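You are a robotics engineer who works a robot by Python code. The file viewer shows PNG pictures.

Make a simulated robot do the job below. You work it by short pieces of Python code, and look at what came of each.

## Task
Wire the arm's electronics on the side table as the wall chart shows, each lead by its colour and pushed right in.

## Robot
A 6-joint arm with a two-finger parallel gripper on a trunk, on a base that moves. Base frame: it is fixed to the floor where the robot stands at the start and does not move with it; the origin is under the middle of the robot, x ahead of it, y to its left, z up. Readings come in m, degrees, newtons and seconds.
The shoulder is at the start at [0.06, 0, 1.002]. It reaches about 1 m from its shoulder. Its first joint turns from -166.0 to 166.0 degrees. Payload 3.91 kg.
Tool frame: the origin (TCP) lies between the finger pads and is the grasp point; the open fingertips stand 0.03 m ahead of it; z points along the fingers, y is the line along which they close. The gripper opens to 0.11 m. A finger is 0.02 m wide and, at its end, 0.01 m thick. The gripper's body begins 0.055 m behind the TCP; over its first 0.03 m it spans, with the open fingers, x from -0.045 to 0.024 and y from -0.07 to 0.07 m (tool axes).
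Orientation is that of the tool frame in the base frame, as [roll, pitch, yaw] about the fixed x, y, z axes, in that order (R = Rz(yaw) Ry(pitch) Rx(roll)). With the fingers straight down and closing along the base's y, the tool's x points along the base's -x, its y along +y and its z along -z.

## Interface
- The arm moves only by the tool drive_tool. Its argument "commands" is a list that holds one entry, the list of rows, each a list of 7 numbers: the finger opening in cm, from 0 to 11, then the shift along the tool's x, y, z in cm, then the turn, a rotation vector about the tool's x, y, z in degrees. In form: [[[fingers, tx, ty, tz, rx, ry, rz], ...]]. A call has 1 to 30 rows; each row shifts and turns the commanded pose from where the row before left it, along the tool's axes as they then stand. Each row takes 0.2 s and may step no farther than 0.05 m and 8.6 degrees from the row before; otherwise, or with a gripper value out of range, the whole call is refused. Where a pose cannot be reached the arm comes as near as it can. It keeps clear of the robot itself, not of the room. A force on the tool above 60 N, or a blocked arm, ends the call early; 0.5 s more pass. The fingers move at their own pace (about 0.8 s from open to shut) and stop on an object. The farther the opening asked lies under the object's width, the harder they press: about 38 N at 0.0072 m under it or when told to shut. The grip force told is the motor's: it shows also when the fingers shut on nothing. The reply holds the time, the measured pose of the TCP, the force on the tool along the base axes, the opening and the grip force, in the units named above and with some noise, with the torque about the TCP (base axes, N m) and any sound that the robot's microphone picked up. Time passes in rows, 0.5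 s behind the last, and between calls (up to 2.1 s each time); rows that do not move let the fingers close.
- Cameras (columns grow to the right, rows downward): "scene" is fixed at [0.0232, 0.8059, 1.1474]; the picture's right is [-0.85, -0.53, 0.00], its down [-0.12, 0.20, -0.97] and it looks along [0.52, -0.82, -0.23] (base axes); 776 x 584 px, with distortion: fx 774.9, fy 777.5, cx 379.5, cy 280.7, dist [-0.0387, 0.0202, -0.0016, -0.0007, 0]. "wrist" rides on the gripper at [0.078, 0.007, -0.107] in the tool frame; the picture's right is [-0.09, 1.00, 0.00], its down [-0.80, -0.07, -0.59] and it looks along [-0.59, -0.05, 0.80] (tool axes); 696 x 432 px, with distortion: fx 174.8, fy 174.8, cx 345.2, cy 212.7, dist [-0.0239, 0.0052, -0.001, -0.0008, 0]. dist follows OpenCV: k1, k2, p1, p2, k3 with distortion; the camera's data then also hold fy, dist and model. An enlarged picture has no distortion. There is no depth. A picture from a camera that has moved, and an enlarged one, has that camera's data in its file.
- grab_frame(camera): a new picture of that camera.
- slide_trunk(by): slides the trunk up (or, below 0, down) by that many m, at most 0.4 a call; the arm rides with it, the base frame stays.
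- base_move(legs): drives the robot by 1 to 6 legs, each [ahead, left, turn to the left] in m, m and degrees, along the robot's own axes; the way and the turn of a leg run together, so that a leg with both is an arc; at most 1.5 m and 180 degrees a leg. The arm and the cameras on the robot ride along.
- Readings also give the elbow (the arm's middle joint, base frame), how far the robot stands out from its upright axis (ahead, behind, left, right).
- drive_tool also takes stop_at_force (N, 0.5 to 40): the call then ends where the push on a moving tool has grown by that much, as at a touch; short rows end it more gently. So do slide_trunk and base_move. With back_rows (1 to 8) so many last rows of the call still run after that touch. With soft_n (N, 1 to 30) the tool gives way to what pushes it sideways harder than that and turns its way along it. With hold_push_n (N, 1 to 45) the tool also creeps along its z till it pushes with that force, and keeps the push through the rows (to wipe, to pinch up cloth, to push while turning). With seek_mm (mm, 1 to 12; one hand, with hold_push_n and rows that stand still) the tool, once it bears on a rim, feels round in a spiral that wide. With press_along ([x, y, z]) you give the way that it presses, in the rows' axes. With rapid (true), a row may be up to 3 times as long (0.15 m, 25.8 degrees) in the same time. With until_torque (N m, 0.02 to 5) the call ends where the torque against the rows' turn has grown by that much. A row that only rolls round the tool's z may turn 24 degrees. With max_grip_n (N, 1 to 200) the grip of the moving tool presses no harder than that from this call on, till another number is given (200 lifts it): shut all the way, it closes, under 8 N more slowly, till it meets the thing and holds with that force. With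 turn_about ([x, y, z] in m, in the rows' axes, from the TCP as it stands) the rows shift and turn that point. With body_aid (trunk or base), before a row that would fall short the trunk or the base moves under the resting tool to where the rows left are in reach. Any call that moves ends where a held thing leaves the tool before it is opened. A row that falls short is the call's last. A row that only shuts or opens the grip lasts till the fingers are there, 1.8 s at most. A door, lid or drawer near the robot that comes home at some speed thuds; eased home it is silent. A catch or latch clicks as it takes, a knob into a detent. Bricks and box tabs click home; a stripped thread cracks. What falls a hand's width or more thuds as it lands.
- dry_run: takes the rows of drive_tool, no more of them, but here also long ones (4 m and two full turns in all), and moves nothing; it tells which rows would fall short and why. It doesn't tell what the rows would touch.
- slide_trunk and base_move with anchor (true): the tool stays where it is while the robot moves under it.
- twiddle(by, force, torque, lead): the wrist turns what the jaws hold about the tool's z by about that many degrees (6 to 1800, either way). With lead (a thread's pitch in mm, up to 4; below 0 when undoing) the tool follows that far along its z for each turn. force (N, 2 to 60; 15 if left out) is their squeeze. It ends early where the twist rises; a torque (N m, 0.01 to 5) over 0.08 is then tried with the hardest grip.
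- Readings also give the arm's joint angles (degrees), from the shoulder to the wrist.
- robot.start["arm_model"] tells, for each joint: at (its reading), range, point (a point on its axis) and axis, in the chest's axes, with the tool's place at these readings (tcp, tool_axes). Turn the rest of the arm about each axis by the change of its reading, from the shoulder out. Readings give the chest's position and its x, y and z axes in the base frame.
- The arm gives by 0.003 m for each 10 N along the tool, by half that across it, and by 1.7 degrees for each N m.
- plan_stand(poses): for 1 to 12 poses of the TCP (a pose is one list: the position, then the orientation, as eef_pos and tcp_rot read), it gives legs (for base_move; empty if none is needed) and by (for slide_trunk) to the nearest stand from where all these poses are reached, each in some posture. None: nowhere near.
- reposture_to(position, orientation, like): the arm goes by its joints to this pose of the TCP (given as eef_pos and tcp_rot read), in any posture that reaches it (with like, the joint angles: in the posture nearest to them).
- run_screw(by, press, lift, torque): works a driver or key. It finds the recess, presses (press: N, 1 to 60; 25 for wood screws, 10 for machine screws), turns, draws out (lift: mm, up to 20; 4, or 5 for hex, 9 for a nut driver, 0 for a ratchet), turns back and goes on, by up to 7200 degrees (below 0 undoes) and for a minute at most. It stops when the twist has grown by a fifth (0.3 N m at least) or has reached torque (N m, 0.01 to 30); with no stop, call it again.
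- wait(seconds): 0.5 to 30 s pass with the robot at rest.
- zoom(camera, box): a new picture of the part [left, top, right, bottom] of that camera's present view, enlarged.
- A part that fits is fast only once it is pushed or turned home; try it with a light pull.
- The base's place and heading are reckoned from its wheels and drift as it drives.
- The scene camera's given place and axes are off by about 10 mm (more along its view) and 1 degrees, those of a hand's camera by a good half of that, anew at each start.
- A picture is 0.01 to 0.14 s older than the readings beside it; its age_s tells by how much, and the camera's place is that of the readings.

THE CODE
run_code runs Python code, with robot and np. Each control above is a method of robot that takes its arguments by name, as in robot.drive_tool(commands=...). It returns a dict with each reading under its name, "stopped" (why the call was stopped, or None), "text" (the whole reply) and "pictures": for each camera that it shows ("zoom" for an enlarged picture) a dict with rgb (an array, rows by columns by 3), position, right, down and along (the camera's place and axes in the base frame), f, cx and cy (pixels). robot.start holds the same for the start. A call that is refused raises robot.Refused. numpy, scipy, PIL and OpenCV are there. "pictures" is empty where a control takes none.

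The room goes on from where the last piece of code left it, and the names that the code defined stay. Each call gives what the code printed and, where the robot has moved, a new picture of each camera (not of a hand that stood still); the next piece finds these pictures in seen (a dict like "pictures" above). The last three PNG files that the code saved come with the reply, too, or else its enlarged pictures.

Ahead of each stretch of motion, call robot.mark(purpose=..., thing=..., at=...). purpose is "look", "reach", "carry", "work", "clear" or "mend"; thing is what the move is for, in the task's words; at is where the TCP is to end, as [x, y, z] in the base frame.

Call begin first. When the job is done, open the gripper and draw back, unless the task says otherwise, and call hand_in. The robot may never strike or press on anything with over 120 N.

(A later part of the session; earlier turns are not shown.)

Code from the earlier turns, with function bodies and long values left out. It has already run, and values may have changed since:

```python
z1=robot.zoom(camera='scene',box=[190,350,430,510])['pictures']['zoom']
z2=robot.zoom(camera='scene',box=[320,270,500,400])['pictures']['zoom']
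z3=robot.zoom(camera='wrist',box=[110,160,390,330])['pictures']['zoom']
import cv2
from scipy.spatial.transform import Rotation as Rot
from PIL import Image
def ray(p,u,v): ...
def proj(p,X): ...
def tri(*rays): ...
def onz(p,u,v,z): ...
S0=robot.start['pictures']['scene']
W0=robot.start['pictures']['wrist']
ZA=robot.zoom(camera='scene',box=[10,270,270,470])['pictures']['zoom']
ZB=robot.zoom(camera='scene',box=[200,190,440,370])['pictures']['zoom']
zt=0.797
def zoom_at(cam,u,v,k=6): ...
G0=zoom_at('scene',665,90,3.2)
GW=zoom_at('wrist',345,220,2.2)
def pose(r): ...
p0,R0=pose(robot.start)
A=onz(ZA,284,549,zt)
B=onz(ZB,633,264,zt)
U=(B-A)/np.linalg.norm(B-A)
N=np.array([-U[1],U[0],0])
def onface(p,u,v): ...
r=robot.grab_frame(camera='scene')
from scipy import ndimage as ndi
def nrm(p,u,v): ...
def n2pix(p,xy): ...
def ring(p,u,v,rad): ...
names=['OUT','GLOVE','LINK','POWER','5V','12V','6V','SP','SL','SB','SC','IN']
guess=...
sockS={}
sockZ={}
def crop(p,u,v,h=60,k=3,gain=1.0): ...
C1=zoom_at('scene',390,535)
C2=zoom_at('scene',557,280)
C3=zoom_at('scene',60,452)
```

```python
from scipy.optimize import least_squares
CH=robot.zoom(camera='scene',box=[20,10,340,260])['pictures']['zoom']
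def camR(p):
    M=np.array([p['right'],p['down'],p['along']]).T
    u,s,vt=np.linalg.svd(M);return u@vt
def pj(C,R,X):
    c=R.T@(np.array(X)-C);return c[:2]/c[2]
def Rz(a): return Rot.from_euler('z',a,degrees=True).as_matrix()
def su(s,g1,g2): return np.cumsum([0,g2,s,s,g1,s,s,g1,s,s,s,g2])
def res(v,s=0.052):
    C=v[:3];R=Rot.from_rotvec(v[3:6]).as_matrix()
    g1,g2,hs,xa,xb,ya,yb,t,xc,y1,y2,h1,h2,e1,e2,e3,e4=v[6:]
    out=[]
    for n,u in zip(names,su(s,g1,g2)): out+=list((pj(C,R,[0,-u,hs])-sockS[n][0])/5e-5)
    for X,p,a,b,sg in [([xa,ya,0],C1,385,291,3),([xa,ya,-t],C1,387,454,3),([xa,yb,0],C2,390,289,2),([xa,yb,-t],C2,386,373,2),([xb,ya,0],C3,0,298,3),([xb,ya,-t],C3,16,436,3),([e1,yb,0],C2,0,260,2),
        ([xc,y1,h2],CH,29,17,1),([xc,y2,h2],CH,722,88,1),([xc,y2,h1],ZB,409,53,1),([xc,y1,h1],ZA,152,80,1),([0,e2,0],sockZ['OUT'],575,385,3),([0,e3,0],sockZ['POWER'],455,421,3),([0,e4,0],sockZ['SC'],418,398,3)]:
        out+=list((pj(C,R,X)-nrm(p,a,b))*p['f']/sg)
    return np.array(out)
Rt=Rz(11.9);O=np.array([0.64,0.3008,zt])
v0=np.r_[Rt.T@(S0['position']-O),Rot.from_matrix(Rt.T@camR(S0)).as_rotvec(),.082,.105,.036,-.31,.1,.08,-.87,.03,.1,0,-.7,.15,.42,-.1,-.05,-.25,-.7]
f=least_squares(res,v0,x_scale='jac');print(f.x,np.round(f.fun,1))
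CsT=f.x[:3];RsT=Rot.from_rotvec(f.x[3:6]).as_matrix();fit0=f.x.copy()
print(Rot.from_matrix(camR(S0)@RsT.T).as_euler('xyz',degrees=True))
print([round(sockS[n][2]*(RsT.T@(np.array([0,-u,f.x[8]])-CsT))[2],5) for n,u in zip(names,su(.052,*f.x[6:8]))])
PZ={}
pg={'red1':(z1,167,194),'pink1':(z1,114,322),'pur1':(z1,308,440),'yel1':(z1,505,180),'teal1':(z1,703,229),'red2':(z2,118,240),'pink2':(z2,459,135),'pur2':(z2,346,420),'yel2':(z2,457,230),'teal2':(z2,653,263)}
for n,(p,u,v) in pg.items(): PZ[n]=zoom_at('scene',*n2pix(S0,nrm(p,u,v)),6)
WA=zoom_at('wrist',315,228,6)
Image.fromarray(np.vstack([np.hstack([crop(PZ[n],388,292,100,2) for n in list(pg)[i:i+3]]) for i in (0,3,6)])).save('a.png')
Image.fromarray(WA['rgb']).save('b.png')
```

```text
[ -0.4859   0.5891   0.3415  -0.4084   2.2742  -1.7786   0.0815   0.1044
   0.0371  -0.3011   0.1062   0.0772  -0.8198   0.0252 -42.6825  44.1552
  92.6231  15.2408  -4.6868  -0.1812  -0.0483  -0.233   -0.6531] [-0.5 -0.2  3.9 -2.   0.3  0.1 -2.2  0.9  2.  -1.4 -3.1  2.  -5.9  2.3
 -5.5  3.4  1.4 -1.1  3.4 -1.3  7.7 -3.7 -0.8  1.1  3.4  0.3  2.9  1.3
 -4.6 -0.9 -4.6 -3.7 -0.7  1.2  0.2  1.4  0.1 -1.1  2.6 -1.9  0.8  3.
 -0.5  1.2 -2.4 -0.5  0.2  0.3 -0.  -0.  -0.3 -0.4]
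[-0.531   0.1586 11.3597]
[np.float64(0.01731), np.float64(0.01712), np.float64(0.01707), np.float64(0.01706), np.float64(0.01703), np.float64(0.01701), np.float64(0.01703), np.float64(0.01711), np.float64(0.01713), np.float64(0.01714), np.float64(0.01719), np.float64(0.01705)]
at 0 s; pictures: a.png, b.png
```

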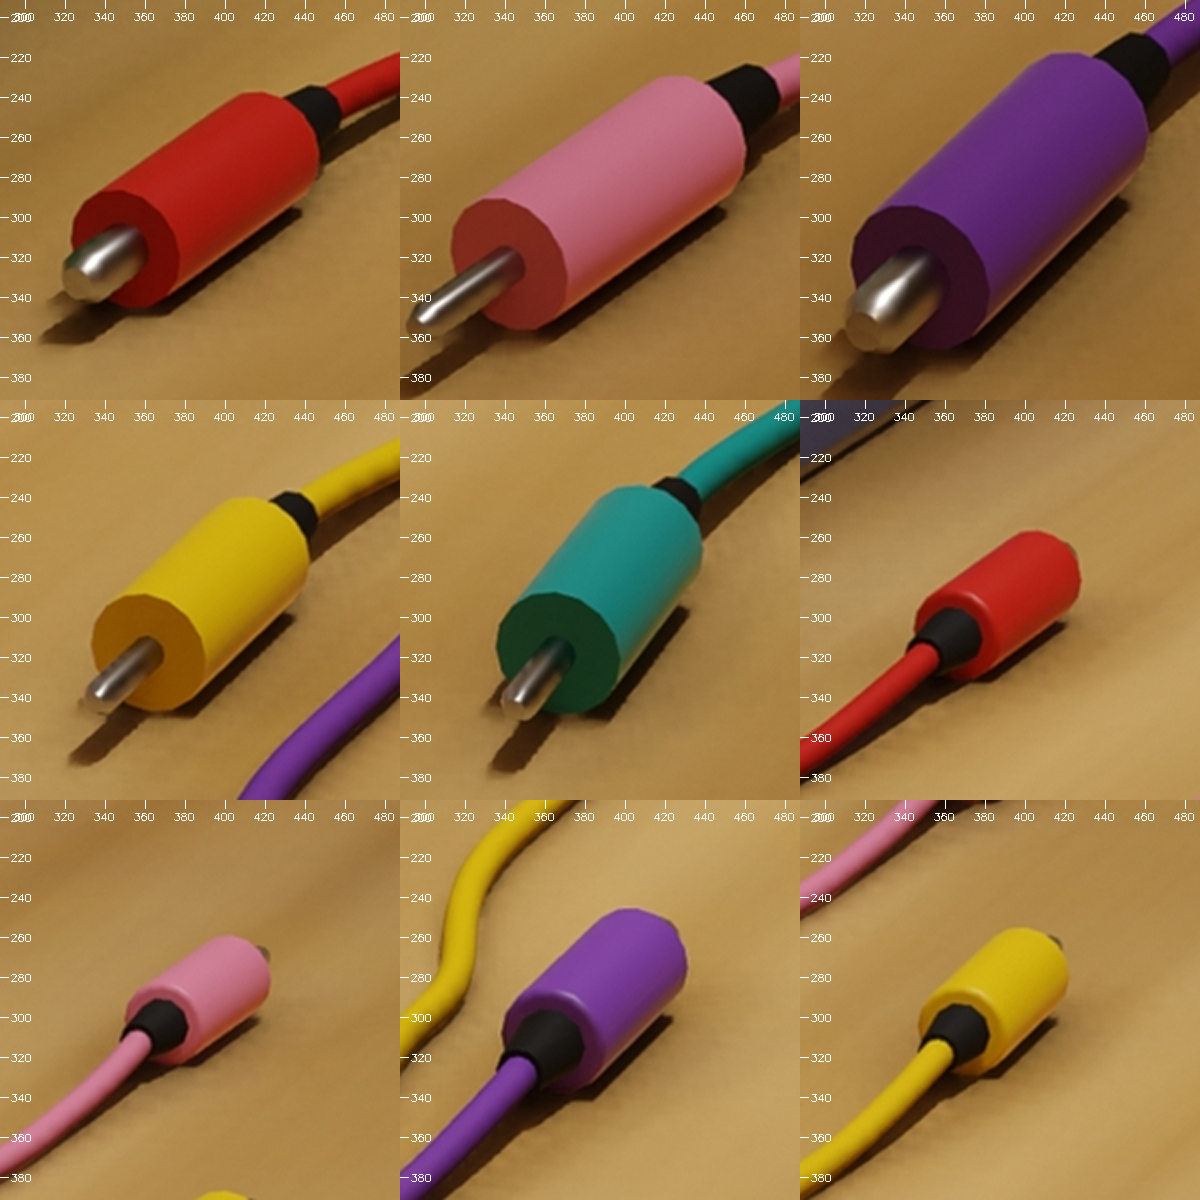

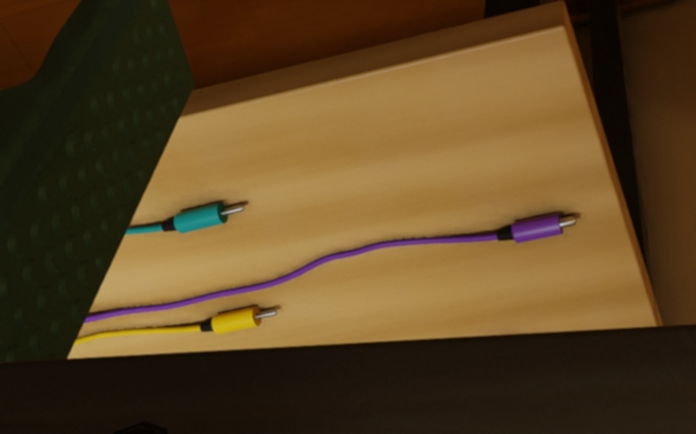

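```python
for i in range(3):
    xy=sockS['SC'][0];z=zoom_at('scene',*(n2pix(S0,xy)+[i*13,i*7]),6);b=ring(z,*n2pix(z,xy),48);print(nrm(z,b[1],b[2])*4600,b[4]/z['f'])
SOBS=[(C1,385,291,3),(C1,387,454,3),(C2,390,289,2),(C2,386,373,2),(C3,0,298,3),(C3,16,436,3),(C2,0,260,2),(CH,29,17,1),(CH,722,88,1),(ZB,409,53,1),(ZA,152,80,1),(sockZ['OUT'],575,385,3),(sockZ['POWER'],455,421,3),(sockZ['SC'],418,398,3)]
SOBS=[(nrm(p,a,b),sg/p['f']) for p,a,b,sg in SOBS]
def res_scene(v):
    C=v[:3];R=Rot.from_rotvec(v[3:6]).as_matrix();us=np.r_[0,v[6:17]]
    hs,dr,xa,xb,ya,yb,t,y1,y2,h1,h2,e1,e2,e3,e4=v[17:32];xc=.11
    out=[]
    for n,u in zip(names,us):
        X=np.array([0,-u,hs]);out+=list((pj(C,R,X)-sockS[n][0])/5e-5)
        J=np.array([(pj(C,R,X+d*1e-4)-pj(C,R,X))/1e-4 for d in np.eye(3)[1:]]).T
        out.append((np.linalg.svd(J)[1][0]*dr-sockS[n][2])/1e-4)
    for X,(o,sg) in zip([[xa,ya,0],[xa,ya,-t],[xa,yb,0],[xa,yb,-t],[xb,ya,0],[xb,ya,-t],[e1,yb,0],[xc,y1,h2],[xc,y2,h2],[xc,y2,h1],[xc,y1,h1],[0,e2,0],[0,e3,0],[0,e4,0]],SOBS):
        out+=list((pj(C,R,X)-o)/sg)
    return np.array(out)
v0=np.r_[fit0[:6],su(.052,*fit0[6:8])[1:],.037,.017,-.3,.106,.077,-.82,.025,0,-.7,.15,.42,-.18,-.05,-.23,-.65]
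f=least_squares(lambda v:np.r_[res_scene(v),(v[16]-.736)*1e4],v0,x_scale='jac');print(f.x,np.round(f.fun,1));print(np.diff(f.x[6:17]))
VS=f.x.copy();CsT=VS[:3];RsT=Rot.from_rotvec(VS[3:6]).as_matrix()
print(Rot.from_matrix(camR(S0)@RsT.T).as_euler('xyz',degrees=True))
def cmask(rgb,col):
    a=cv2.GaussianBlur(rgb,(0,0),0.8).astype(float);r,g,b=a[...,0],a[...,1],a[...,2]
    if col=='red': m=(r>60)&(g<.33*r)&(b<.3*r)
    if col=='pink': m=(r>85)&(b>.72*g)&(g<.75*r)&(b<.95*r)&(g>.22*r)
    if col=='pur': m=(b>1.35*g)&(b>.5*r)&(r>35)&(r>g)
    if col=='yel': m=(b<.17*r)&(g>.55*r)&(r>115)
    if col=='teal': m=(g>1.3*r)&(g>38)&(b>.45*g)
    return m
def blob(p,col,u,v):
    m=ndi.binary_opening(cmask(p['rgb'],col),iterations=2);l,n=ndi.label(m)
    ys,xs=np.nonzero(m);i=np.argmin((xs-u)**2+(ys-v)**2);m=l==l[ys[i],xs[i]]
    ys,xs=np.nonzero(m);return np.c_[xs,ys].astype(float)
ANG=np.linspace(0,2*np.pi,72,endpoint=False);DIRS=np.c_[np.cos(ANG),np.sin(ANG)]
def cylpts(c,a,r,L):
    a=a/np.linalg.norm(a);e1=np.cross(a,[0.01,0.02,1]);e1/=np.linalg.norm(e1);e2=np.cross(a,e1)
    cir=DIRS[:,:1]*e1+DIRS[:,1:]*e2
    return np.vstack([c+a*L/2+r*cir,c-a*(L/2-.001)+r*cir,c-a*L/2+(r-.001)*cir])
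def pjs(C,R,p,X):
    c=(X-C)@R;return c[:,:2]/c[:,2:]*p['f']+[p['cx'],p['cy']]
def supp(P): return (P@DIRS.T).max(0)
def fit_table_plug(p,C,R,col,u,v,yaw0,r=None,L=None):
    P=blob(p,col,u,v);h=supp(P)+.4
    xy=nrm(p,*P.mean(0));d=R@np.r_[xy,1];c=C+d*(.0065-C[2])/d[2]
    def rr(x):
        r_=r or x[3];L_=L or x[4]
        return supp(pjs(C,R,p,cylpts(np.array([x[0],x[1],r_]),np.array([np.cos(x[2]),np.sin(x[2]),0]),r_,L_)))-h
    f=least_squares(rr,[c[0],c[1],np.radians(yaw0),.0065,.028],loss='soft_l1',x_scale=[.001,.001,.03,.001,.001])
    x=f.x.copy();x[2]=np.degrees(x[2]);return x,np.sqrt(np.mean(f.fun**2))
PL={}
for n in pg:
    PL[n],e=fit_table_plug(PZ[n],CsT,RsT,n[:-1],388,285,90 if n[-1]=='1' else -90);print(n,PL[n],round(e,2))
```

```text
[-80.5174 -65.8903] 0.01274522180656057
[-80.4474 -65.8948] 0.012751488461489392
[-80.5272 -65.7599] 0.012721401091906838
[-0.5016  0.5961  0.3496 -0.4123  2.2712 -1.7685  0.1052  0.1578  0.2103
  0.2917  0.3443  0.3967  0.4781  0.5288  0.5802  0.631   0.736   0.0377
  0.0173 -0.3069  0.1101  0.0779 -0.8146  0.0259 -0.025  -0.71    0.134
  0.4199 -0.1836 -0.0484 -0.2344 -0.6538] [-0.1 -0.2  0.3  0.2  0.3  0.3  0.2  0.3  0.3 -0.1 -0.3  0.1 -0.1 -0.2
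  0.2  0.1  0.1  0.2 -0.5 -0.9 -0.  -0.   0.  -0.6 -0.2 -0.3 -0.5  0.2
  0.4 -0.4  0.2  0.4 -0.6  0.2  0.3  0.5  0.3 -0.5  0.1  0.8 -0.3  0.7
 -0.2 -1.3 -0.6 -0.2  0.7  0.  -0.   0.3  0.4  0.5 -0.5 -1.   0.3 -0.6
 -0.2  0.4  0.1  0.1 -0.  -0.  -0.1 -0.2  0. ]
[0.0527 0.0525 0.0813 0.0527 0.0523 0.0814 0.0507 0.0514 0.0508 0.105 ]
[-0.8076  0.3461 10.9214]
red1 [-0.056  -0.1129 90.7549  0.0058  0.0277] 1.28
pink1 [-0.0928 -0.0221 82.501   0.0056  0.021 ] 3.15
pur1 [-0.187   0.029  90.4337  0.0057  0.0272] 1.76
yel1 [-0.1639 -0.1645 89.9521  0.0058  0.0268] 1.02
teal1 [-0.2443 -0.1485 92.4173  0.0056  0.0282] 0.93
red2 [ -0.0539  -0.4218 -88.2684   0.0058   0.0261] 1.33
pink2 [ -0.1229  -0.5953 -93.1907   0.0059   0.0252] 1.42
pur2 [ -0.188   -0.2815 -90.4406   0.0056   0.0251] 1.63
yel2 [ -0.1609  -0.4748 -90.3566   0.0058   0.0235] 1.69
teal2 [ -0.2359  -0.4577 -88.0818   0.0058   0.0249] 1.3
at 0 s; pictures: 043_zoom.png, 044_zoom.png, 045_zoom.png
```

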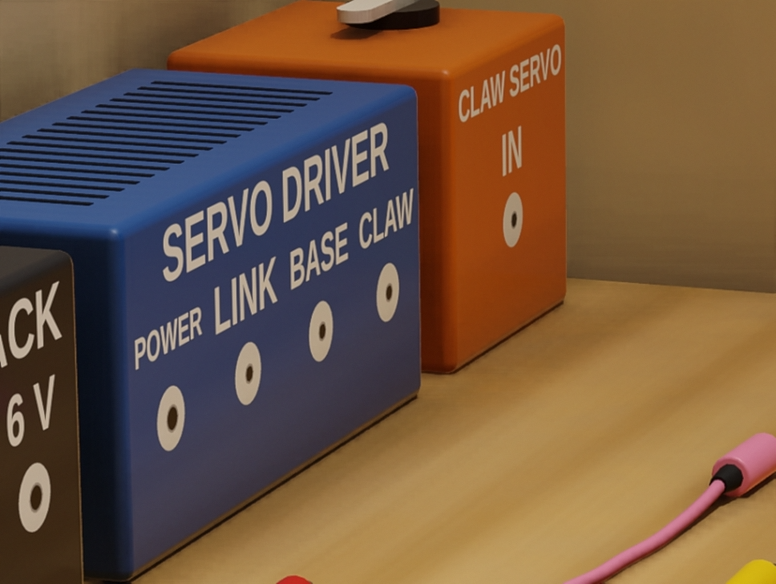

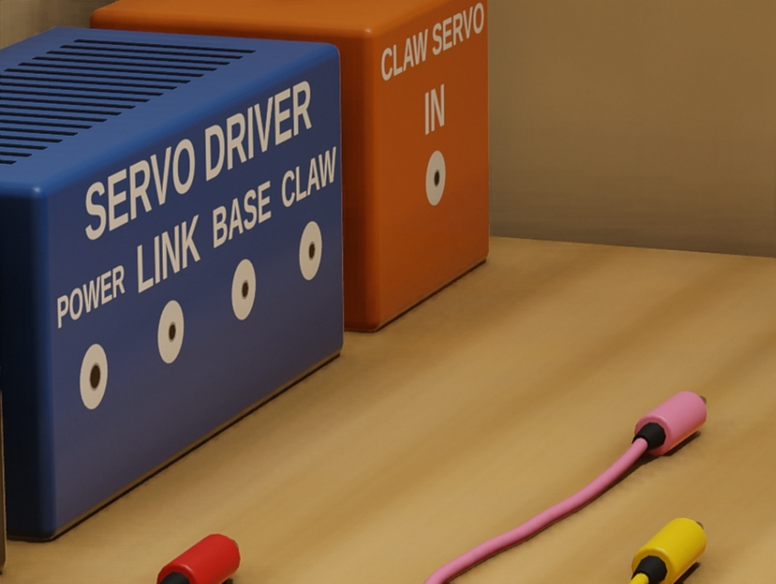

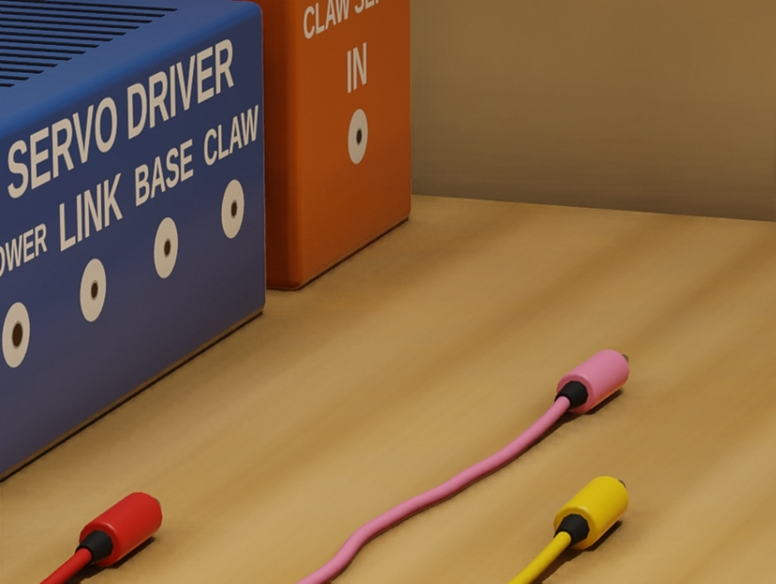

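```python
Rw0=R0.T@camR(W0);Cw0=R0.T@(W0['position']-p0);print(Cw0,Rw0.T)
Cw0=np.array([0.078,0.007,-0.107])*.5+Cw0*.5
def plc(n): return np.array([PL[n][0],PL[n][1],.006])
xa,xb,ya,yb,tt=VS[19:24]
WOB=[(plc('teal1'),nrm(WA,200,217),.002),(plc('pur1'),nrm(WA,537,227),.002),(plc('yel1'),nrm(WA,236,320),.002),([xa,ya,0],nrm(WA,564,26),.002),([xa,yb,0],nrm(z3,45,228),.005),(plc('teal2'),nrm(z3,264,219),.005)]
FW=[([.01,.055,.03],nrm(GW,493,124)),([.01,-.055,.03],nrm(GW,214,146)),([-.01,.055,.03],nrm(GW,487,168)),([-.01,-.055,.03],nrm(GW,227,185))]
def r1(v):
    Rt=Rz(v[0]);O=v[1:4];k=v[4];Cw=Cw0+v[5:8];Rw=Rot.from_rotvec(v[8:11]).as_matrix()@Rw0
    Cs=O+k*Rt@CsT;Rs=Rt@RsT;out=[]
    out+=list((Cs-S0['position'])/.008)+[(v[0]-10.92)/.7]+list(v[5:8]/.004)+list(v[8:11]/.008)
    for y,uv in((.06,(334,538.5)),(-.06,(478,487))): out+=list((pj(Cs,Rs,p0+R0@[0,y,.03])-nrm(G0,*uv))/.002)
    for X,o,s in WOB: out+=list((pj(p0+R0@Cw,R0@Rw,O+k*Rt@X)-o)/s)
    for X,o in FW: out+=list((pj(Cw,Rw,X)-o)/.005)
    return out
f=least_squares(r1,np.r_[11,O,1,np.zeros(6)],x_scale='jac');print(f.x,np.round(f.fun,1),np.sqrt(np.diag(np.linalg.inv(f.jac.T@f.jac))))
YAW=f.x[0];O=f.x[1:4];KS=f.x[4]
def T2B(X): return O+KS*Rz(YAW)@np.array(X,float)
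RD=np.diag([-1.,1,-1])
def toolR(head,pitch=0,roll=0):
    # head: heading of the pin (tool -x) in the table frame; pitch>0 fingers lean forward
    return Rz(YAW+head)@Rot.from_euler('x',roll,degrees=True).as_matrix()@Rot.from_euler('y',-pitch,degrees=True).as_matrix()@RD
def eul(R): return list(Rot.from_matrix(R).as_euler('xyz',degrees=True))
SU=dict(zip(names,np.r_[0,VS[6:17]]))
ps=[list(T2B([-.015,-SU[n],.063]))+eul(toolR(0)) for n in('OUT','IN','SC','5V')]+[list(T2B([PL[n][0],PL[n][1],.031]))+eul(toolR(PL[n][2])) for n in('pur1','teal1','teal2','pink2')]+[list(T2B([-.03,-SU['IN'],.15]))+eul(toolR(0))]
print(np.array(ps));print(robot.plan_stand(poses=[[float(a) for a in p] for p in ps])['text'])
for n,p,u,v in [('gray',ZA,260,286),('green',ZA,711,68),('green',ZA,495,172),('black',ZB,366,237),('blue',ZB,553,148),('or',ZB,632,108)]:
    d=RsT@np.r_[nrm(p,u,v),1];print(n,CsT-d*CsT[0]/d[0])
print('robot in table frame',Rz(YAW).T@(np.array([0,0,O[2]])-O))
d=RsT@np.r_[nrm(S0,353,150),1];print('wall corner',CsT+d*(.11-CsT[0])/d[0])
```

```text
[ 0.0792  0.006  -0.1055] [[-0.0894  0.996   0.0001]
 [-0.8011 -0.0718 -0.5941]
 [-0.5918 -0.0532  0.8044]]
[10.881   0.6492  0.3006  0.7858  1.0286 -0.0008 -0.0011  0.0024  0.0058
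 -0.0054 -0.0019] [ 0.4 -0.1 -0.3 -0.1 -0.2 -0.3  0.6  0.7 -0.7 -0.2 -0.1  0.1  0.1 -0.3
 -0.2  0.6 -0.8  0.5  0.2 -0.2  0.6 -0.7 -0.4  0.   1.  -0.   0.  -0.1
 -0.  -0.4 -0.5 -0.1  0.4  0.6] [0.2788 0.008  0.0027 0.0048 0.0152 0.0007 0.0008 0.001  0.0032 0.0025
 0.0045]
[[   0.634     0.2977    0.8506 -180.        0.     -169.119 ]
 [   0.777    -0.4457    0.8506 -180.        0.     -169.119 ]
 [   0.7566   -0.3397    0.8506 -180.        0.     -169.119 ]
 [   0.6907    0.0031    0.8506 -180.        0.     -169.119 ]
 [   0.4547    0.2936    0.8177  180.        0.      -78.6853]
 [   0.4312    0.1032    0.8177  180.        0.      -76.7017]
 [   0.4998   -0.2075    0.8177  180.        0.      102.7992]
 [   0.6407   -0.3246    0.8177  180.        0.       97.6903]
 [   0.7618   -0.4486    0.9401 -180.        0.     -169.119 ]]
legs: [[0.15, -0.15, 0.0]]
by: 0.0
gray [0.     0.0508 0.094 ]
green [ 0.     -0.2372  0.0943]
green [ 0.     -0.0774  0.0943]
black [ 0.     -0.4223  0.0943]
blue [ 0.     -0.6571  0.0937]
or [ 0.     -0.7844  0.0949]
robot in table frame [-0.6943 -0.1727  0.    ]
wall corner [ 0.11   -0.8416  0.2265]
at 0 s; pictures: scene, wrist
```

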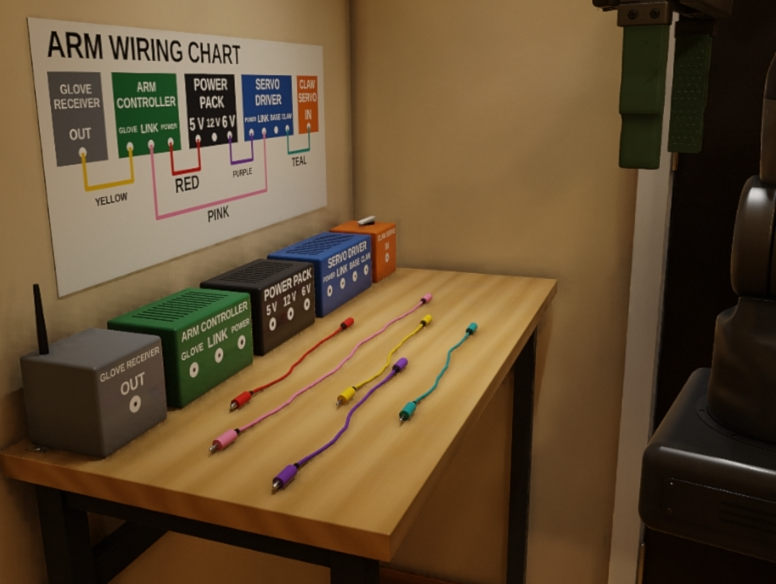

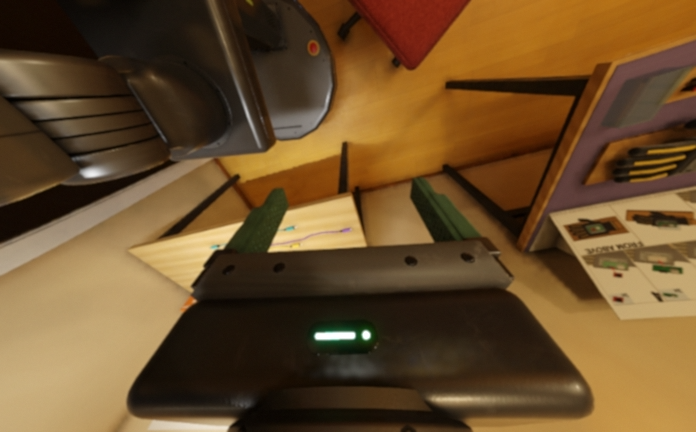

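```python
for sh in ([.04,-.17,0],[.057,-.193,0],[.075,-.19,0]):
    q=[[float(a) for a in np.r_[np.array(p[:3])-sh,p[3:]]] for p in ps]
    print(sh,Rz(YAW).T@(np.array([sh[0],sh[1],O[2]])-O),robot.plan_stand(poses=q)['text'])
AM=robot.start['arm_model']
def fk(q,r=None):
    R=np.eye(3);t=np.zeros(3)
    for a,a0,pt,ax in zip(q,AM['at'],AM['point'],AM['axis']):
        ax=np.array(ax)
        if np.linalg.norm(ax)<.5: continue
        Ri=Rot.from_rotvec(ax/np.linalg.norm(ax)*np.radians(a-a0)).as_matrix();pt=np.array(pt)
        t=t+R@(pt-Ri@pt);R=R@Ri
    P=R@np.array(AM['tcp'])+t;M=R@np.array(AM['tool_axes']).T
    if r is not None:
        Cx=np.array(r['chest axes']).T;return Cx@P+r['chest position'],Cx@M
    return P,M
def ik(P,M,chest,q0=(0,40,0,80,0,60,0)):
    def rr(q):
        p,m=fk(q);return np.r_[(p+chest-P)*10,Rot.from_matrix(m@M.T).as_rotvec()]
    f=least_squares(rr,q0);return np.round(f.x,1),round(f.cost,6)
for p in ps: print(ik(np.array(p[:3]),Rot.from_euler('xyz',p[3:],degrees=True).as_matrix(),np.array([.057,-.193,1.002])))
```

```text
[0.04, -0.17, 0] [-0.6871 -0.3472  0.    ] legs: [[0.15, 0.0, 0.0]]
by: 0.0
[0.057, -0.193, 0] [-0.6747 -0.373   0.    ] legs: [[0.075, 0.0, 0.0]]
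by: 0.0
[0.075, -0.19, 0] [-0.6565 -0.3734  0.    ] legs: [[0.075, 0.0, 0.0]]
by: 0.0
(array([-48.8,  68.1,  -0. ,  38.9,  -0. ,  73. ,  37.9]), np.float64(0.0))
(array([ 15.6,  67.1,   0. ,  41.1,  -0. ,  71.8, -26.5]), np.float64(0.0))
(array([  7.2,  60.5,  -0. ,  55.2,  -0. ,  64.3, -18. ]), np.float64(0.0))
(array([-25.1,  55.1,  -0. ,  67. ,  -0.1,  57.9,  14.3]), np.float64(0.0))
(array([-61.6,  56.7,  -0. ,  70.4,  -0. ,  52.9, -39.7]), np.float64(0.0))
(array([-52.1,  43.9,  -0. , 101.2,  -0.1,  34.9, -51.2]), np.float64(0.0))
(array([ -7.7,  40.7,  -0. , 109.7,  -0.1,  29.6,  85. ]), np.float64(0.0))
(array([ 7.1, 52. ,  0. , 81.4, -0.1, 46.6, 75.2]), np.float64(0.0))
(array([ 16.2,  59.6,   0. ,  41.2,  -0. ,  79.1, -27.1]), np.float64(0.0))
at 0 s; pictures: scene, wrist
```

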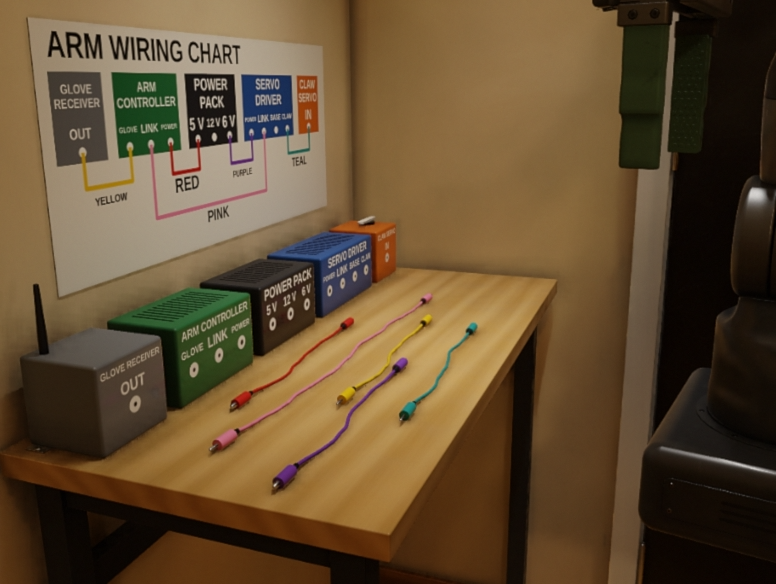

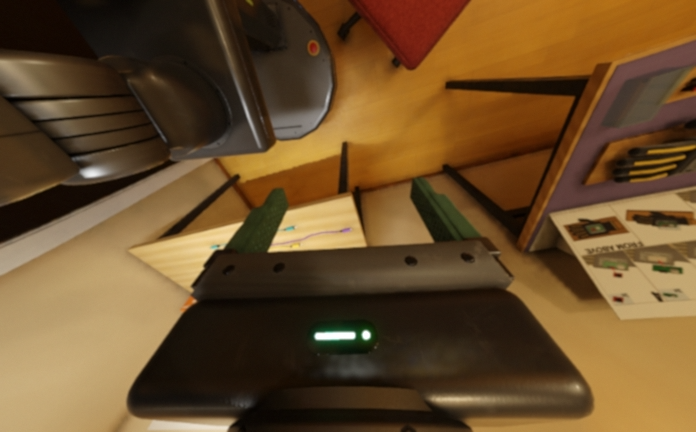

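```python
for sh in ([.075,-.19,0],[.10,-.18,0],[.115,-.18,0]):
    q=[[float(a) for a in np.r_[np.array(p[:3])-sh,p[3:]]] for p in ps]
    print(sh,Rz(YAW).T@(np.array([sh[0],sh[1],O[2]])-O),[robot.plan_stand(poses=[a])['legs'] for a in q])
zb=robot.zoom(camera='wrist',box=[130,0,480,260])
```

```text
[0.075, -0.19, 0] [-0.6565 -0.3734  0.    ] [[[0.075, 0.075, 0.0]], [[0.075, 0.0, 0.0]], [], [], [], [], [], [], [[0.075, 0.0, 0.0]]]
[0.1, -0.18, 0] [-0.63   -0.3683  0.    ] [[[0.075, 0.0, 0.0]], [[0.075, 0.0, 0.0]], [], [], [], [], [], [], [[0.075, 0.0, 0.0]]]
[0.115, -0.18, 0] [-0.6153 -0.3712  0.    ] [[[0.075, 0.0, 0.0]], [[0.075, 0.0, 0.0]], [], [], [], [], [], [], [[0.075, 0.0, 0.0]]]
at 0 s; pictures: scene, wrist, 079_zoom.png
```

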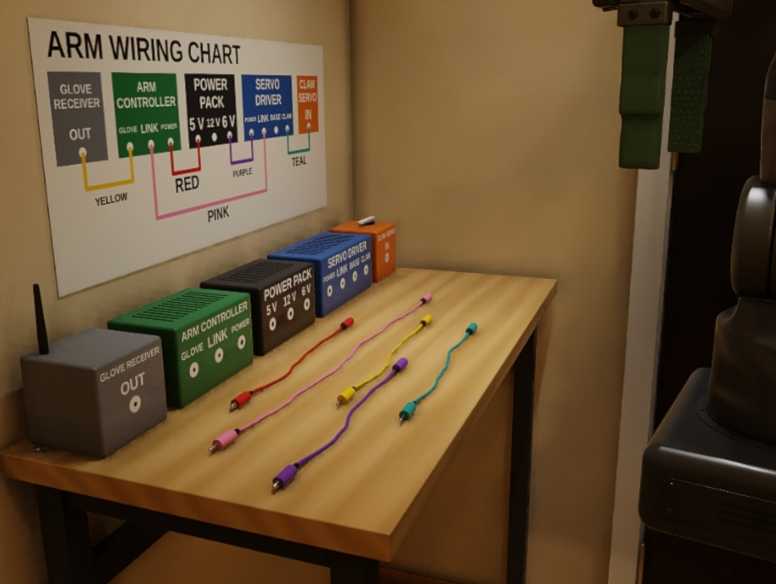

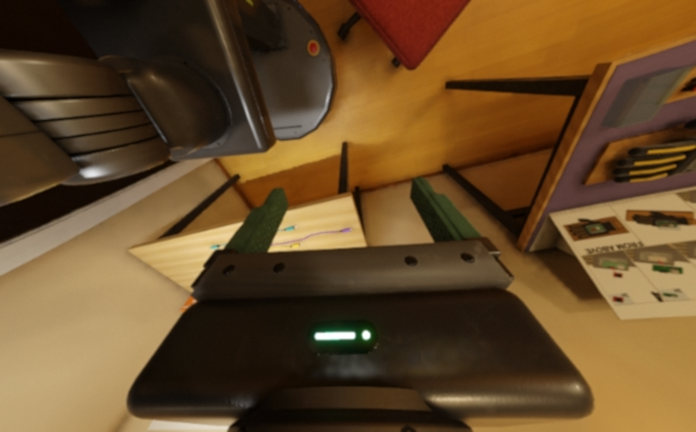

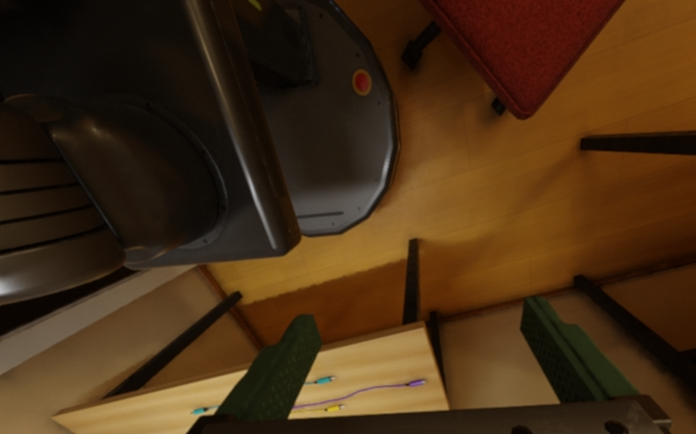

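```python
def row(p,R,P,M,g):
    return [float(g)]+[float(a) for a in np.r_[R.T@(P-p)*100,Rot.from_matrix(R.T@M).as_rotvec(degrees=True)]]
for sh in ([.04,-.19,0],[.075,-.19,0],[.10,-.18,0]):
  for i in (0,1,8):
    P=np.array(ps[i][:3])-sh;M=Rot.from_euler('xyz',ps[i][3:],degrees=True).as_matrix()
    mid=np.array([.5,.1,1.0])
    r=robot.dry_run(commands=[[row(p0,R0,mid,M,11),row(mid,M,P,M,11)]]);print(sh,i,r['text'])
for i in range(3):
    w=robot.grab_frame(camera='wrist')['pictures']['wrist'];print(w['position'],w['along'])
print(open('now.json').read()[:100] if False else '')
```

```text
[0.04, -0.19, 0] 0 every row is in reach
[0.04, -0.19, 0] 1 every row is in reach
[0.04, -0.19, 0] 8 every row is in reach
[0.075, -0.19, 0] 0 every row is in reach
[0.075, -0.19, 0] 1 every row is in reach
[0.075, -0.19, 0] 8 every row is in reach
[0.1, -0.18, 0] 0 every row is in reach
[0.1, -0.18, 0] 1 every row is in reach
[0.1, -0.18, 0] 8 every row is in reach
[0.0489 0.3288 1.2371] [ 0.5918 -0.0532 -0.8044]
[0.0489 0.3288 1.2371] [ 0.5918 -0.0532 -0.8044]
[0.0489 0.3288 1.2371] [ 0.5918 -0.0532 -0.8044]
at 0 s; pictures: scene, wrist
```

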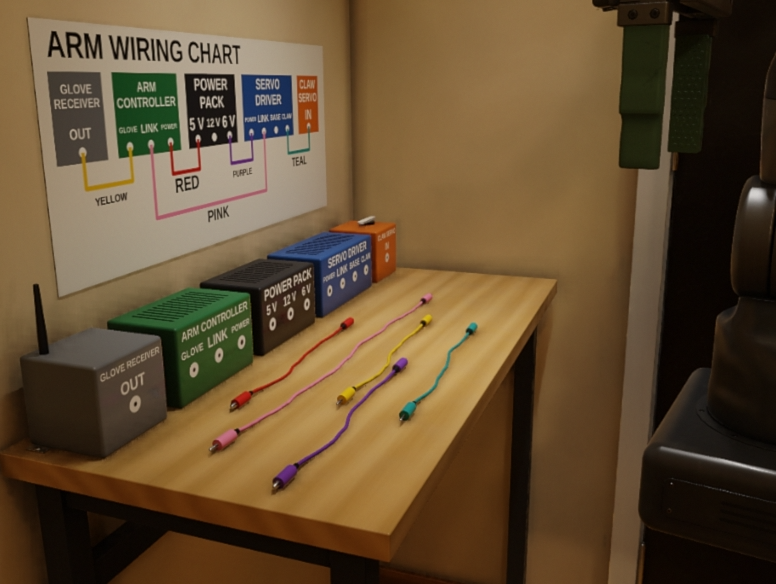

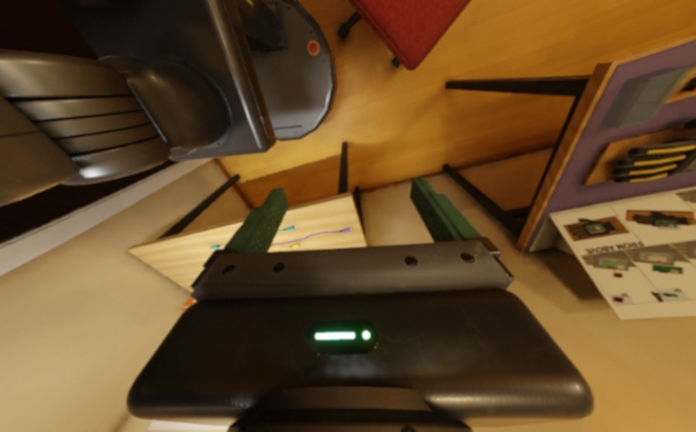

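```python
from math import comb
LAST=robot.start;CMD=[p0.copy(),R0.copy(),11.0];LOG=[]
def B2T(X): return Rz(YAW).T@(np.array(X)-O)/KS
def show(r):
    print({k:r[k] for k in('stopped','time_s','eef_pos','tcp_rot','ft_force','wrist_torque','width','gripper_force') if k in r})
def bez(cp,t):
    n=len(cp)-1;return sum(comb(n,i)*t**i*(1-t)**(n-i)*np.array(c) for i,c in enumerate(cp))
def ease(t,a=.3):
    t=min(max(t,0),1);v=1/(1-a)
    return v*t*t/(2*a) if t<a else (1-v*(1-t)**2/(2*a) if t>1-a else v*(t-a/2))
def plan(cps,M,g=None,rw=(0,1),gw=(0,1),vmax=.04,wmax=8.0,nmin=2):
    p,R,g0=CMD;g=g0 if g is None else g
    cp=[p]+list(cps);ts=np.linspace(0,1,300);pts=np.array([bez(cp,t) for t in ts])
    s=np.r_[0,np.cumsum(np.linalg.norm(np.diff(pts,axis=0),axis=1))]+ts*1e-9;s/=s[-1]
    rv=Rot.from_matrix(R.T@M).as_rotvec()
    for n in range(nmin,200):
        out=[(p,R,g0)]
        for i in range(1,n+1):
            t=i/n;P=bez(cp,np.interp(ease(t),s,ts))
            out.append((P,R@Rot.from_rotvec(rv*ease((t-rw[0])/(rw[1]-rw[0]),.2)).as_matrix(),g0+(g-g0)*min(max((t-gw[0])/(gw[1]-gw[0]),0),1)))
        rows=[row(a[0],a[1],b[0],b[1],b[2]) for a,b in zip(out,out[1:])];A=np.array(rows)
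        if np.linalg.norm(A[:,1:4],axis=1).max()<=vmax*100 and np.linalg.norm(A[:,4:],axis=1).max()<=wmax: return rows,out
def run(pl,**kw):
    global LAST
    rows,out=pl
    for i in range(0,len(rows),30):
        LAST=robot.drive_tool(commands=[rows[i:i+30]],**kw)
        if LAST['stopped']: break
    CMD[:]=list(out[-1]);show(LAST);p,R=pose(LAST)
    print('rows',len(rows),'err mm',(p-CMD[0])*1000,'deg',Rot.from_matrix(R@CMD[1].T).as_rotvec(degrees=True));LOG.append((list(CMD),LAST));return LAST
def mark(pur,thing,P): robot.mark(purpose=pur,thing=thing,at=[float(a) for a in P])
n='red1';P=T2B([PL[n][0],PL[n][1],.031])
mark('reach','red lead, left plug',P)
LAST=robot.base_move(legs=[[.075,-.19,0]]);print(LAST['text'])
CMD[0],CMD[1]=pose(LAST)
if not LAST['stopped']:
    pl=plan([T2B([-.16,-.125,.21])],toolR(45),g=4.0)
    run(pl);print(LAST['text'])
```

```text
time_s: 1.9
eef_pos: [0.2028, 0.1334, 1.1307]
tcp_rot: [-179.9, 0.1, 179.9]
ft_force: [-0.7, 0.1, -0.4]
wrist_torque: [0.02, -0.01, 0.0]
width: 0.1098
gripper_force: 0.0
joint angles: [-89.5, 2.9, 0.0, 94.8, 0.0, 82.3, 89.5]
elbow: [0.1319, -0.2195, 1.4353]
trunk travel left (down, up): [-0.417, 0.123]
robot x, y, heading: [0.0744, -0.1883, -0.1]
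stands out: [0.28, 0.28, 0.392, 0.28]
chest position: [0.0744, -0.1876, 1.0028]
chest axes: [[1.0, -0.0014, 0.0004], [0.0014, 1.0, -0.0006], [-0.0004, 0.0006, 1.0]]
{'stopped': None, 'time_s': 5.5, 'eef_pos': [0.5114, 0.1429, 1.0028], 'tcp_rot': [179.9, -0.1, -124.3], 'ft_force': [0.4, -0.2, 0.0], 'wrist_torque': [0.0, 0.02, 0.01], 'width': 0.0397, 'gripper_force': 0.1}
rows 12 err mm [-0.4411 -0.4134  1.0141] deg [-0.0265  0.1389 -0.1811]
time_s: 5.5
eef_pos: [0.5114, 0.1429, 1.0028]
tcp_rot: [179.9, -0.1, -124.3]
ft_force: [0.4, -0.2, 0.0]
wrist_torque: [0.0, 0.02, 0.01]
width: 0.0397
gripper_force: 0.1
joint angles: [-48.7, 31.8, 0.0, 80.9, 0.0, 67.3, -7.1]
elbow: [0.2543, -0.0512, 1.3934]
joints allow a turn about the tool's z of: [180.0, -160.0]
trunk travel left (down, up): [-0.417, 0.123]
robot x, y, heading: [0.0745, -0.1884, -0.1]
stands out: [0.497, 0.28, 0.43, 0.28]
chest position: [0.0757, -0.1867, 1.0028]
chest axes: [[1.0, -0.0015, -0.0006], [0.0015, 1.0, -0.0011], [0.0006, 0.0011, 1.0]]
at 5 s; pictures: scene, wrist
```

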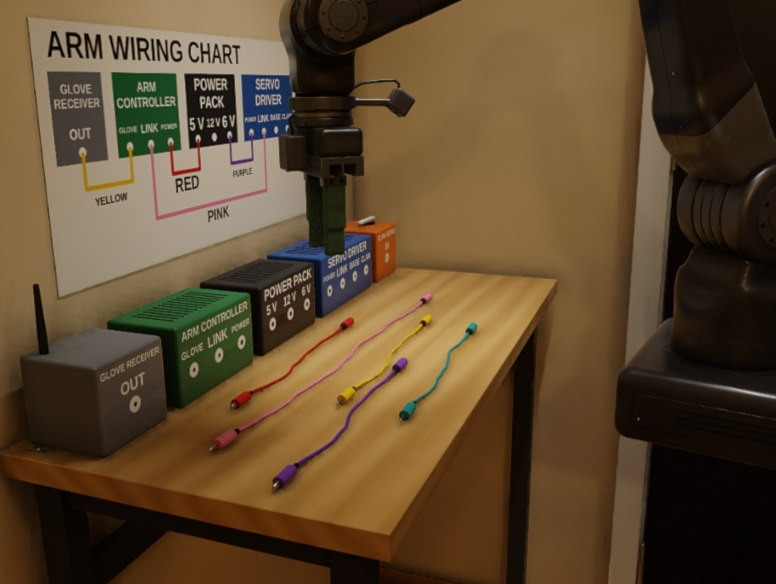

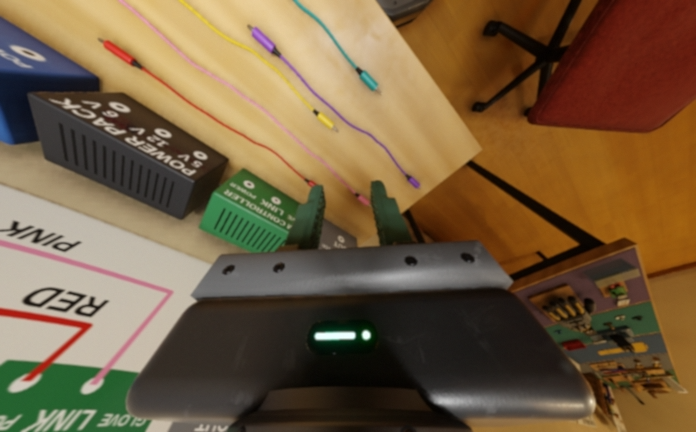

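```python
CW=Cw0+f.x[5:8];RW=Rot.from_rotvec(f.x[8:11]).as_matrix()@Rw0
HS=VS[17]
def wcam(r=None):
    p,R=pose(r or LAST);return B2T(p+R@CW),Rz(YAW).T@R@RW
def wzoom(X,k=6):
    C,R=wcam();xy=pj(C,R,X);z=zoom_at('wrist',*n2pix(W0,xy),k);return z,n2pix(z,xy)
def szoom(X,k=6):
    xy=pj(CsT,RsT,X);z=zoom_at('scene',*n2pix(S0,xy),k);return z,n2pix(z,xy)
def sock(n): return np.array([0,-SU[n],HS])
def tile(ims,c=4):
    ims=list(ims)
    while len(ims)%c: ims.append(ims[0]*0)
    return Image.fromarray(np.vstack([np.hstack(ims[i:i+c]) for i in range(0,len(ims),c)]))
w=seen['wrist'];p,R=pose(LAST);print(R.T@(w['position']-p),(R.T@camR(w)).T)
V1={'r':LAST,'z':{}};ims=[]
for n in ['OUT','LINK','POWER','5V','12V','6V','SP']:
    z,uv=wzoom(sock(n));V1['z'][n]=(z,uv);b=ring(z,*uv,80);print(n,uv,z['f'],b and np.round(b,1));ims.append(crop(z,*uv,100,1.5))
for n in ['red2','pur2','yel1','teal1','pur1']:
    z,uv=wzoom(plc(n));V1['z'][n]=(z,uv);print(n,uv,fit_table_plug(z,*wcam(),n[:-1],*uv,PL[n][2]),PL[n]);ims.append(crop(z,*uv,100,1.5))
tile(ims).save('a.png')
z,uv=szoom(B2T(p+R@[0,0,-.03]),3.5);V1['s']=z;Image.fromarray(z['rgb']).save('b.png')
for y in(.025,-.025): print(n2pix(z,pj(CsT,RsT,B2T(p+R@[0,y,.03]))))
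```

```text
[ 0.0772  0.0065 -0.106 ] [[-0.087   0.9962  0.0022]
 [-0.8    -0.0686 -0.596 ]
 [-0.5936 -0.0536  0.803 ]]
OUT [350.2665 214.3172] 1042.5 [ 15.1 335.6 210.7  26.7  47.2 139.5   1. ]
LINK [353.2404 218.8928] 1037.2 [ 16.3 337.7 214.2  34.5  58.6 120.4   1. ]
POWER [354.2019 219.2338] 1029.2 [ 15.9 339.  214.4  36.2  67.4 115.    1. ]
5V [348.6705 219.4724] 1014.0 [ 15.7 333.8 214.3  37.6  85.6 110.3   1. ]
12V [349.3546 215.7948] 1009.8 [ 14.2 335.9 211.2  38.4 103.7 109.2   1. ]
6V [342.329  215.5754] 1020.4 [ 14.3 328.8 210.8  40.1 130.7 109.3   1. ]
SP [192.291 224.007] 997.1 [  8.  184.7 221.5  41.6 176.6 109.9   1. ]
red2 [345.4942 214.5954] (array([ -0.0522,  -0.4247, -88.6463,   0.0058,   0.0263]), np.float64(1.81769894320605)) [ -0.0539  -0.4218 -88.2684   0.0058   0.0261]
pur2 [348.0313 217.4663] (array([ -0.1851,  -0.2841, -90.2911,   0.0057,   0.0262]), np.float64(1.1186770167037723)) [ -0.188   -0.2815 -90.4406   0.0056   0.0251]
yel1 [349.5123 219.189 ] (array([-0.1633, -0.1698, 91.8342,  0.0019,  0.027 ]), np.float64(0.9994814064206967)) [-0.1639 -0.1645 89.9521  0.0058  0.0268]
teal1 [342.8784 217.5214] (array([-0.2406, -0.1526, 91.6207,  0.0056,  0.0266]), np.float64(0.45546608233907654)) [-0.2443 -0.1485 92.4173  0.0056  0.0282]
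pur1 [341.2611 219.402 ] (array([-0.1834,  0.0241, 89.9977,  0.0057,  0.0263]), np.float64(0.9753232501037001)) [-0.187   0.029  90.4337  0.0057  0.0272]
[423.4423 499.7822]
[368.4168 470.0875]
at 5 s; pictures: a.png, b.png
```

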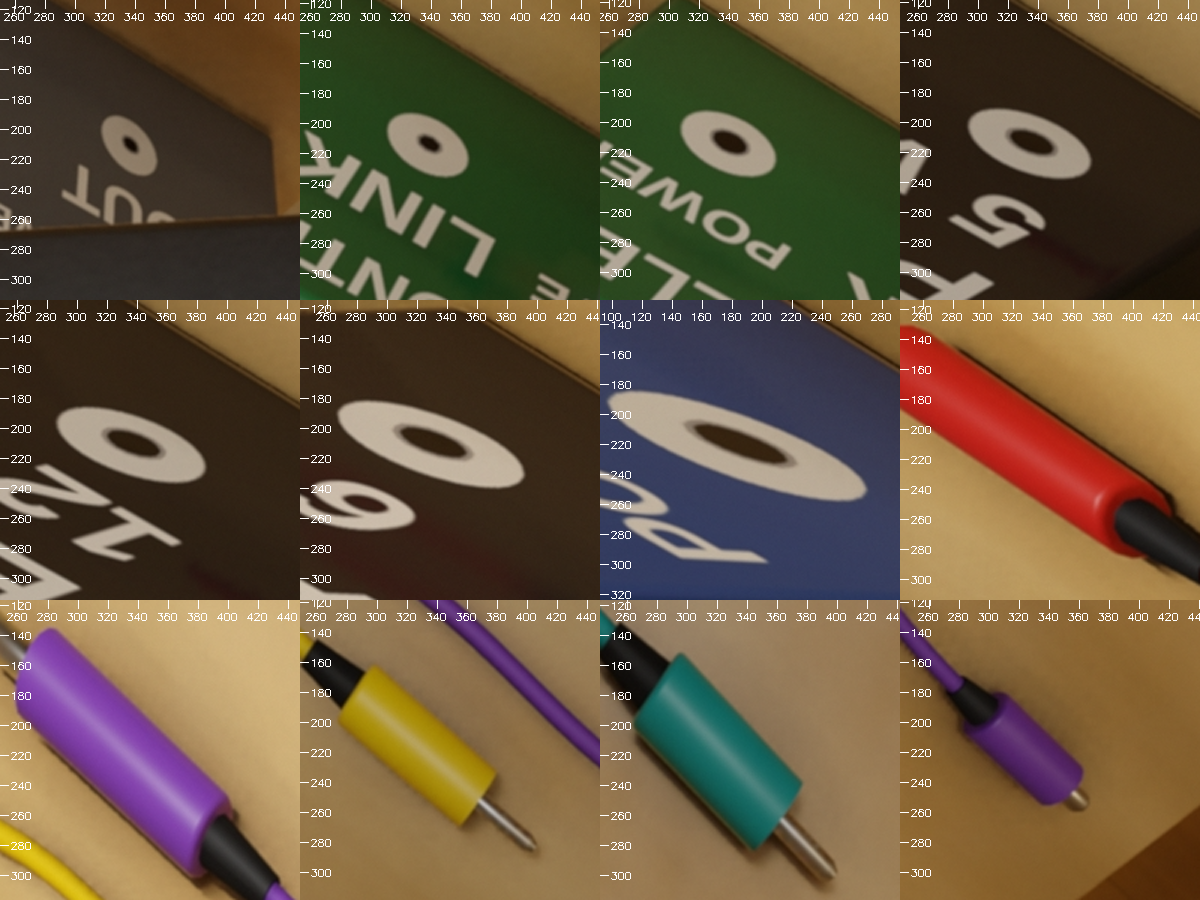

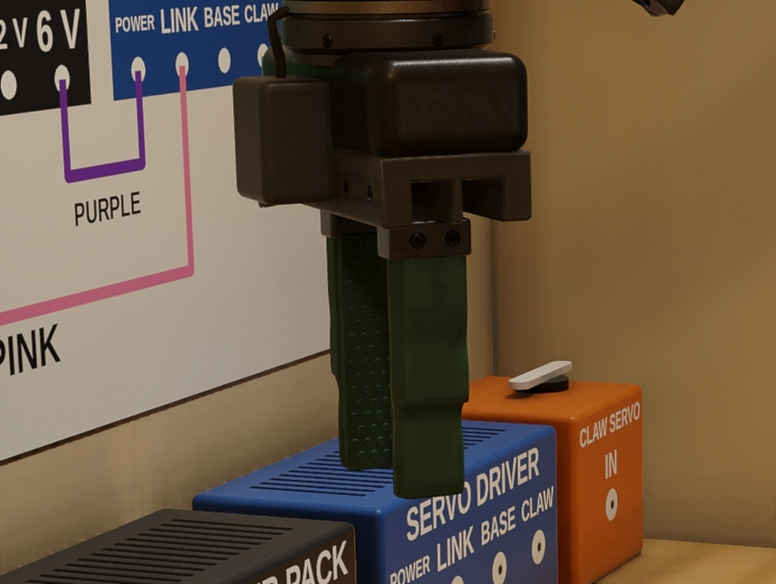

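```python
CWg=np.array([.078,.0067,-.1067]);RWg=Rot.from_matrix([Rw0,R.T@camR(w)]).mean().as_matrix()
def tpose(w):
    R=camR(w)@RWg.T;return np.array(w['position'])-R@CWg,R
def ctr(p,col,uv,X,yaw,C,R):
    x,e=fit_table_plug(p,C,R,col,*uv,yaw,.0058,.027);return pj(C,R,[x[0],x[1],.0058])
for n in pg:
    x,e=fit_table_plug(PZ[n],CsT,RsT,n[:-1],388,285,90 if n[-1]=='1' else -90,.0058,.027);PL[n]=x
def plc(n): return np.array([PL[n][0],PL[n][1],.0058])
VIEWS=[]
obs=[]
for n in ['OUT','LINK','POWER','5V','12V','6V','SP']:
    z,uv=V1['z'][n];b=ring(z,*uv,110);obs.append((sock(n),nrm(z,b[1],b[2]),.0007))
for n in ['red2','pur2','teal1','pur1']:
    z,uv=V1['z'][n];obs.append((plc(n),ctr(z,n[:-1],uv,None,PL[n][2],*wcam()),.003))
VIEWS.append(dict(pose=tpose(w),r=LAST,w=obs,s=[([0,.025,.03],nrm(V1['s'],429,496),.001)]))
def ba(verbose=True):
    global YAW,O,KS,CW,RW
    def rr(v):
        Rt=Rz(v[0]);O=v[1:4];k=v[4];Cw=CWg+v[5:8];Rw=Rot.from_rotvec(v[8:11]).as_matrix()@RWg
        Cs=O+k*Rt@CsT;Rs=Rt@RsT
        out=list((Cs-S0['position'])/.01)+list(v[5:8]/.004)+list(v[8:11]/.008)
        for y,uv in((.06,(334,538.5)),(-.06,(478,487))): out+=list((pj(Cs,Rs,p0+R0@[0,y,.03])-nrm(G0,*uv))/[.01,.003])
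        for X,o in FW: out+=list((pj(Cw,Rw,X)-o)/.005)
        for i,V in enumerate(VIEWS):
            d=v[11+6*i:17+6*i];out+=list(d[:3]/.0004)+list(d[3:]/.001)
            p,R=V['pose'];p=p+d[:3];R=Rot.from_rotvec(d[3:]).as_matrix()@R
            for X,o,s in V['w']: out+=list((pj(p+R@Cw,R@Rw,O+k*Rt@X)-o)/s/(1+o@o))
            for X,o,s in V['s']: out+=list((pj(Cs,Rs,p+R@X)-o)/s)
        return np.array(out)
    f=least_squares(rr,np.r_[YAW,O,KS,np.zeros(6+6*len(VIEWS))],x_scale='jac');v=f.x
    YAW=v[0];O=v[1:4];KS=v[4];CW=CWg+v[5:8];RW=Rot.from_rotvec(v[8:11]).as_matrix()@RWg
    print(v[:11],'\n+-',np.sqrt(np.diag(np.linalg.inv(f.jac.T@f.jac)))[:11],'rms',np.sqrt(np.mean(f.fun**2)))
    if verbose: print(np.round(f.fun,1))
ba()
def now(): return tpose(robot.grab_frame(camera='wrist')['pictures']['wrist'])
def wcam(w=None):
    p,R=tpose(w) if w else now();return B2T(p+R@CW),Rz(YAW).T@R@RW
# width of the gripper body from the wrist picture
for uv in((75,290),(640,258)):
    d=RW@np.r_[nrm(GW,*uv),1];print(CW+d*(-.055-CW[2])/d[2])
for uv in((128,405),(593,405)):
    d=RW@np.r_[nrm(W0,*uv),1];print(CW+d*(.018-CW[0])/d[0])
```

```text
[10.9896  0.6558  0.2995  0.7811  1.0396 -0.0001 -0.0013  0.0019  0.0062
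 -0.0026 -0.0028] 
+- [0.2751 0.0016 0.0013 0.0016 0.0061 0.0006 0.0007 0.0008 0.0027 0.0027
 0.0048] rms 0.3818691264318467
[ 0.3  0.3 -0.3 -0.  -0.3  0.5  0.8 -0.3 -0.3  0.1 -0.8  0.2 -0.9 -0.4
 -0.   0.5 -0.7 -0.8 -0.1  0.8  0.2 -0.  -0.1  0.5 -0.  -0.1  0.1 -0.2
  0.1  0.2  0.2 -0.2  0.1  0.1  0.2 -0.3 -0.1  0.2  0.1  0.  -0.   0.2
  0.  -0.5 -0.6  0.7 -0.3  0.5 -0.2 -0.2  0.1]
[ 0.0227 -0.055  -0.055 ]
[ 0.0233  0.0548 -0.055 ]
[ 0.018  -0.0548 -0.0998]
[ 0.018   0.0542 -0.0998]
at 5 s; pictures: none, as the robot has not moved
```

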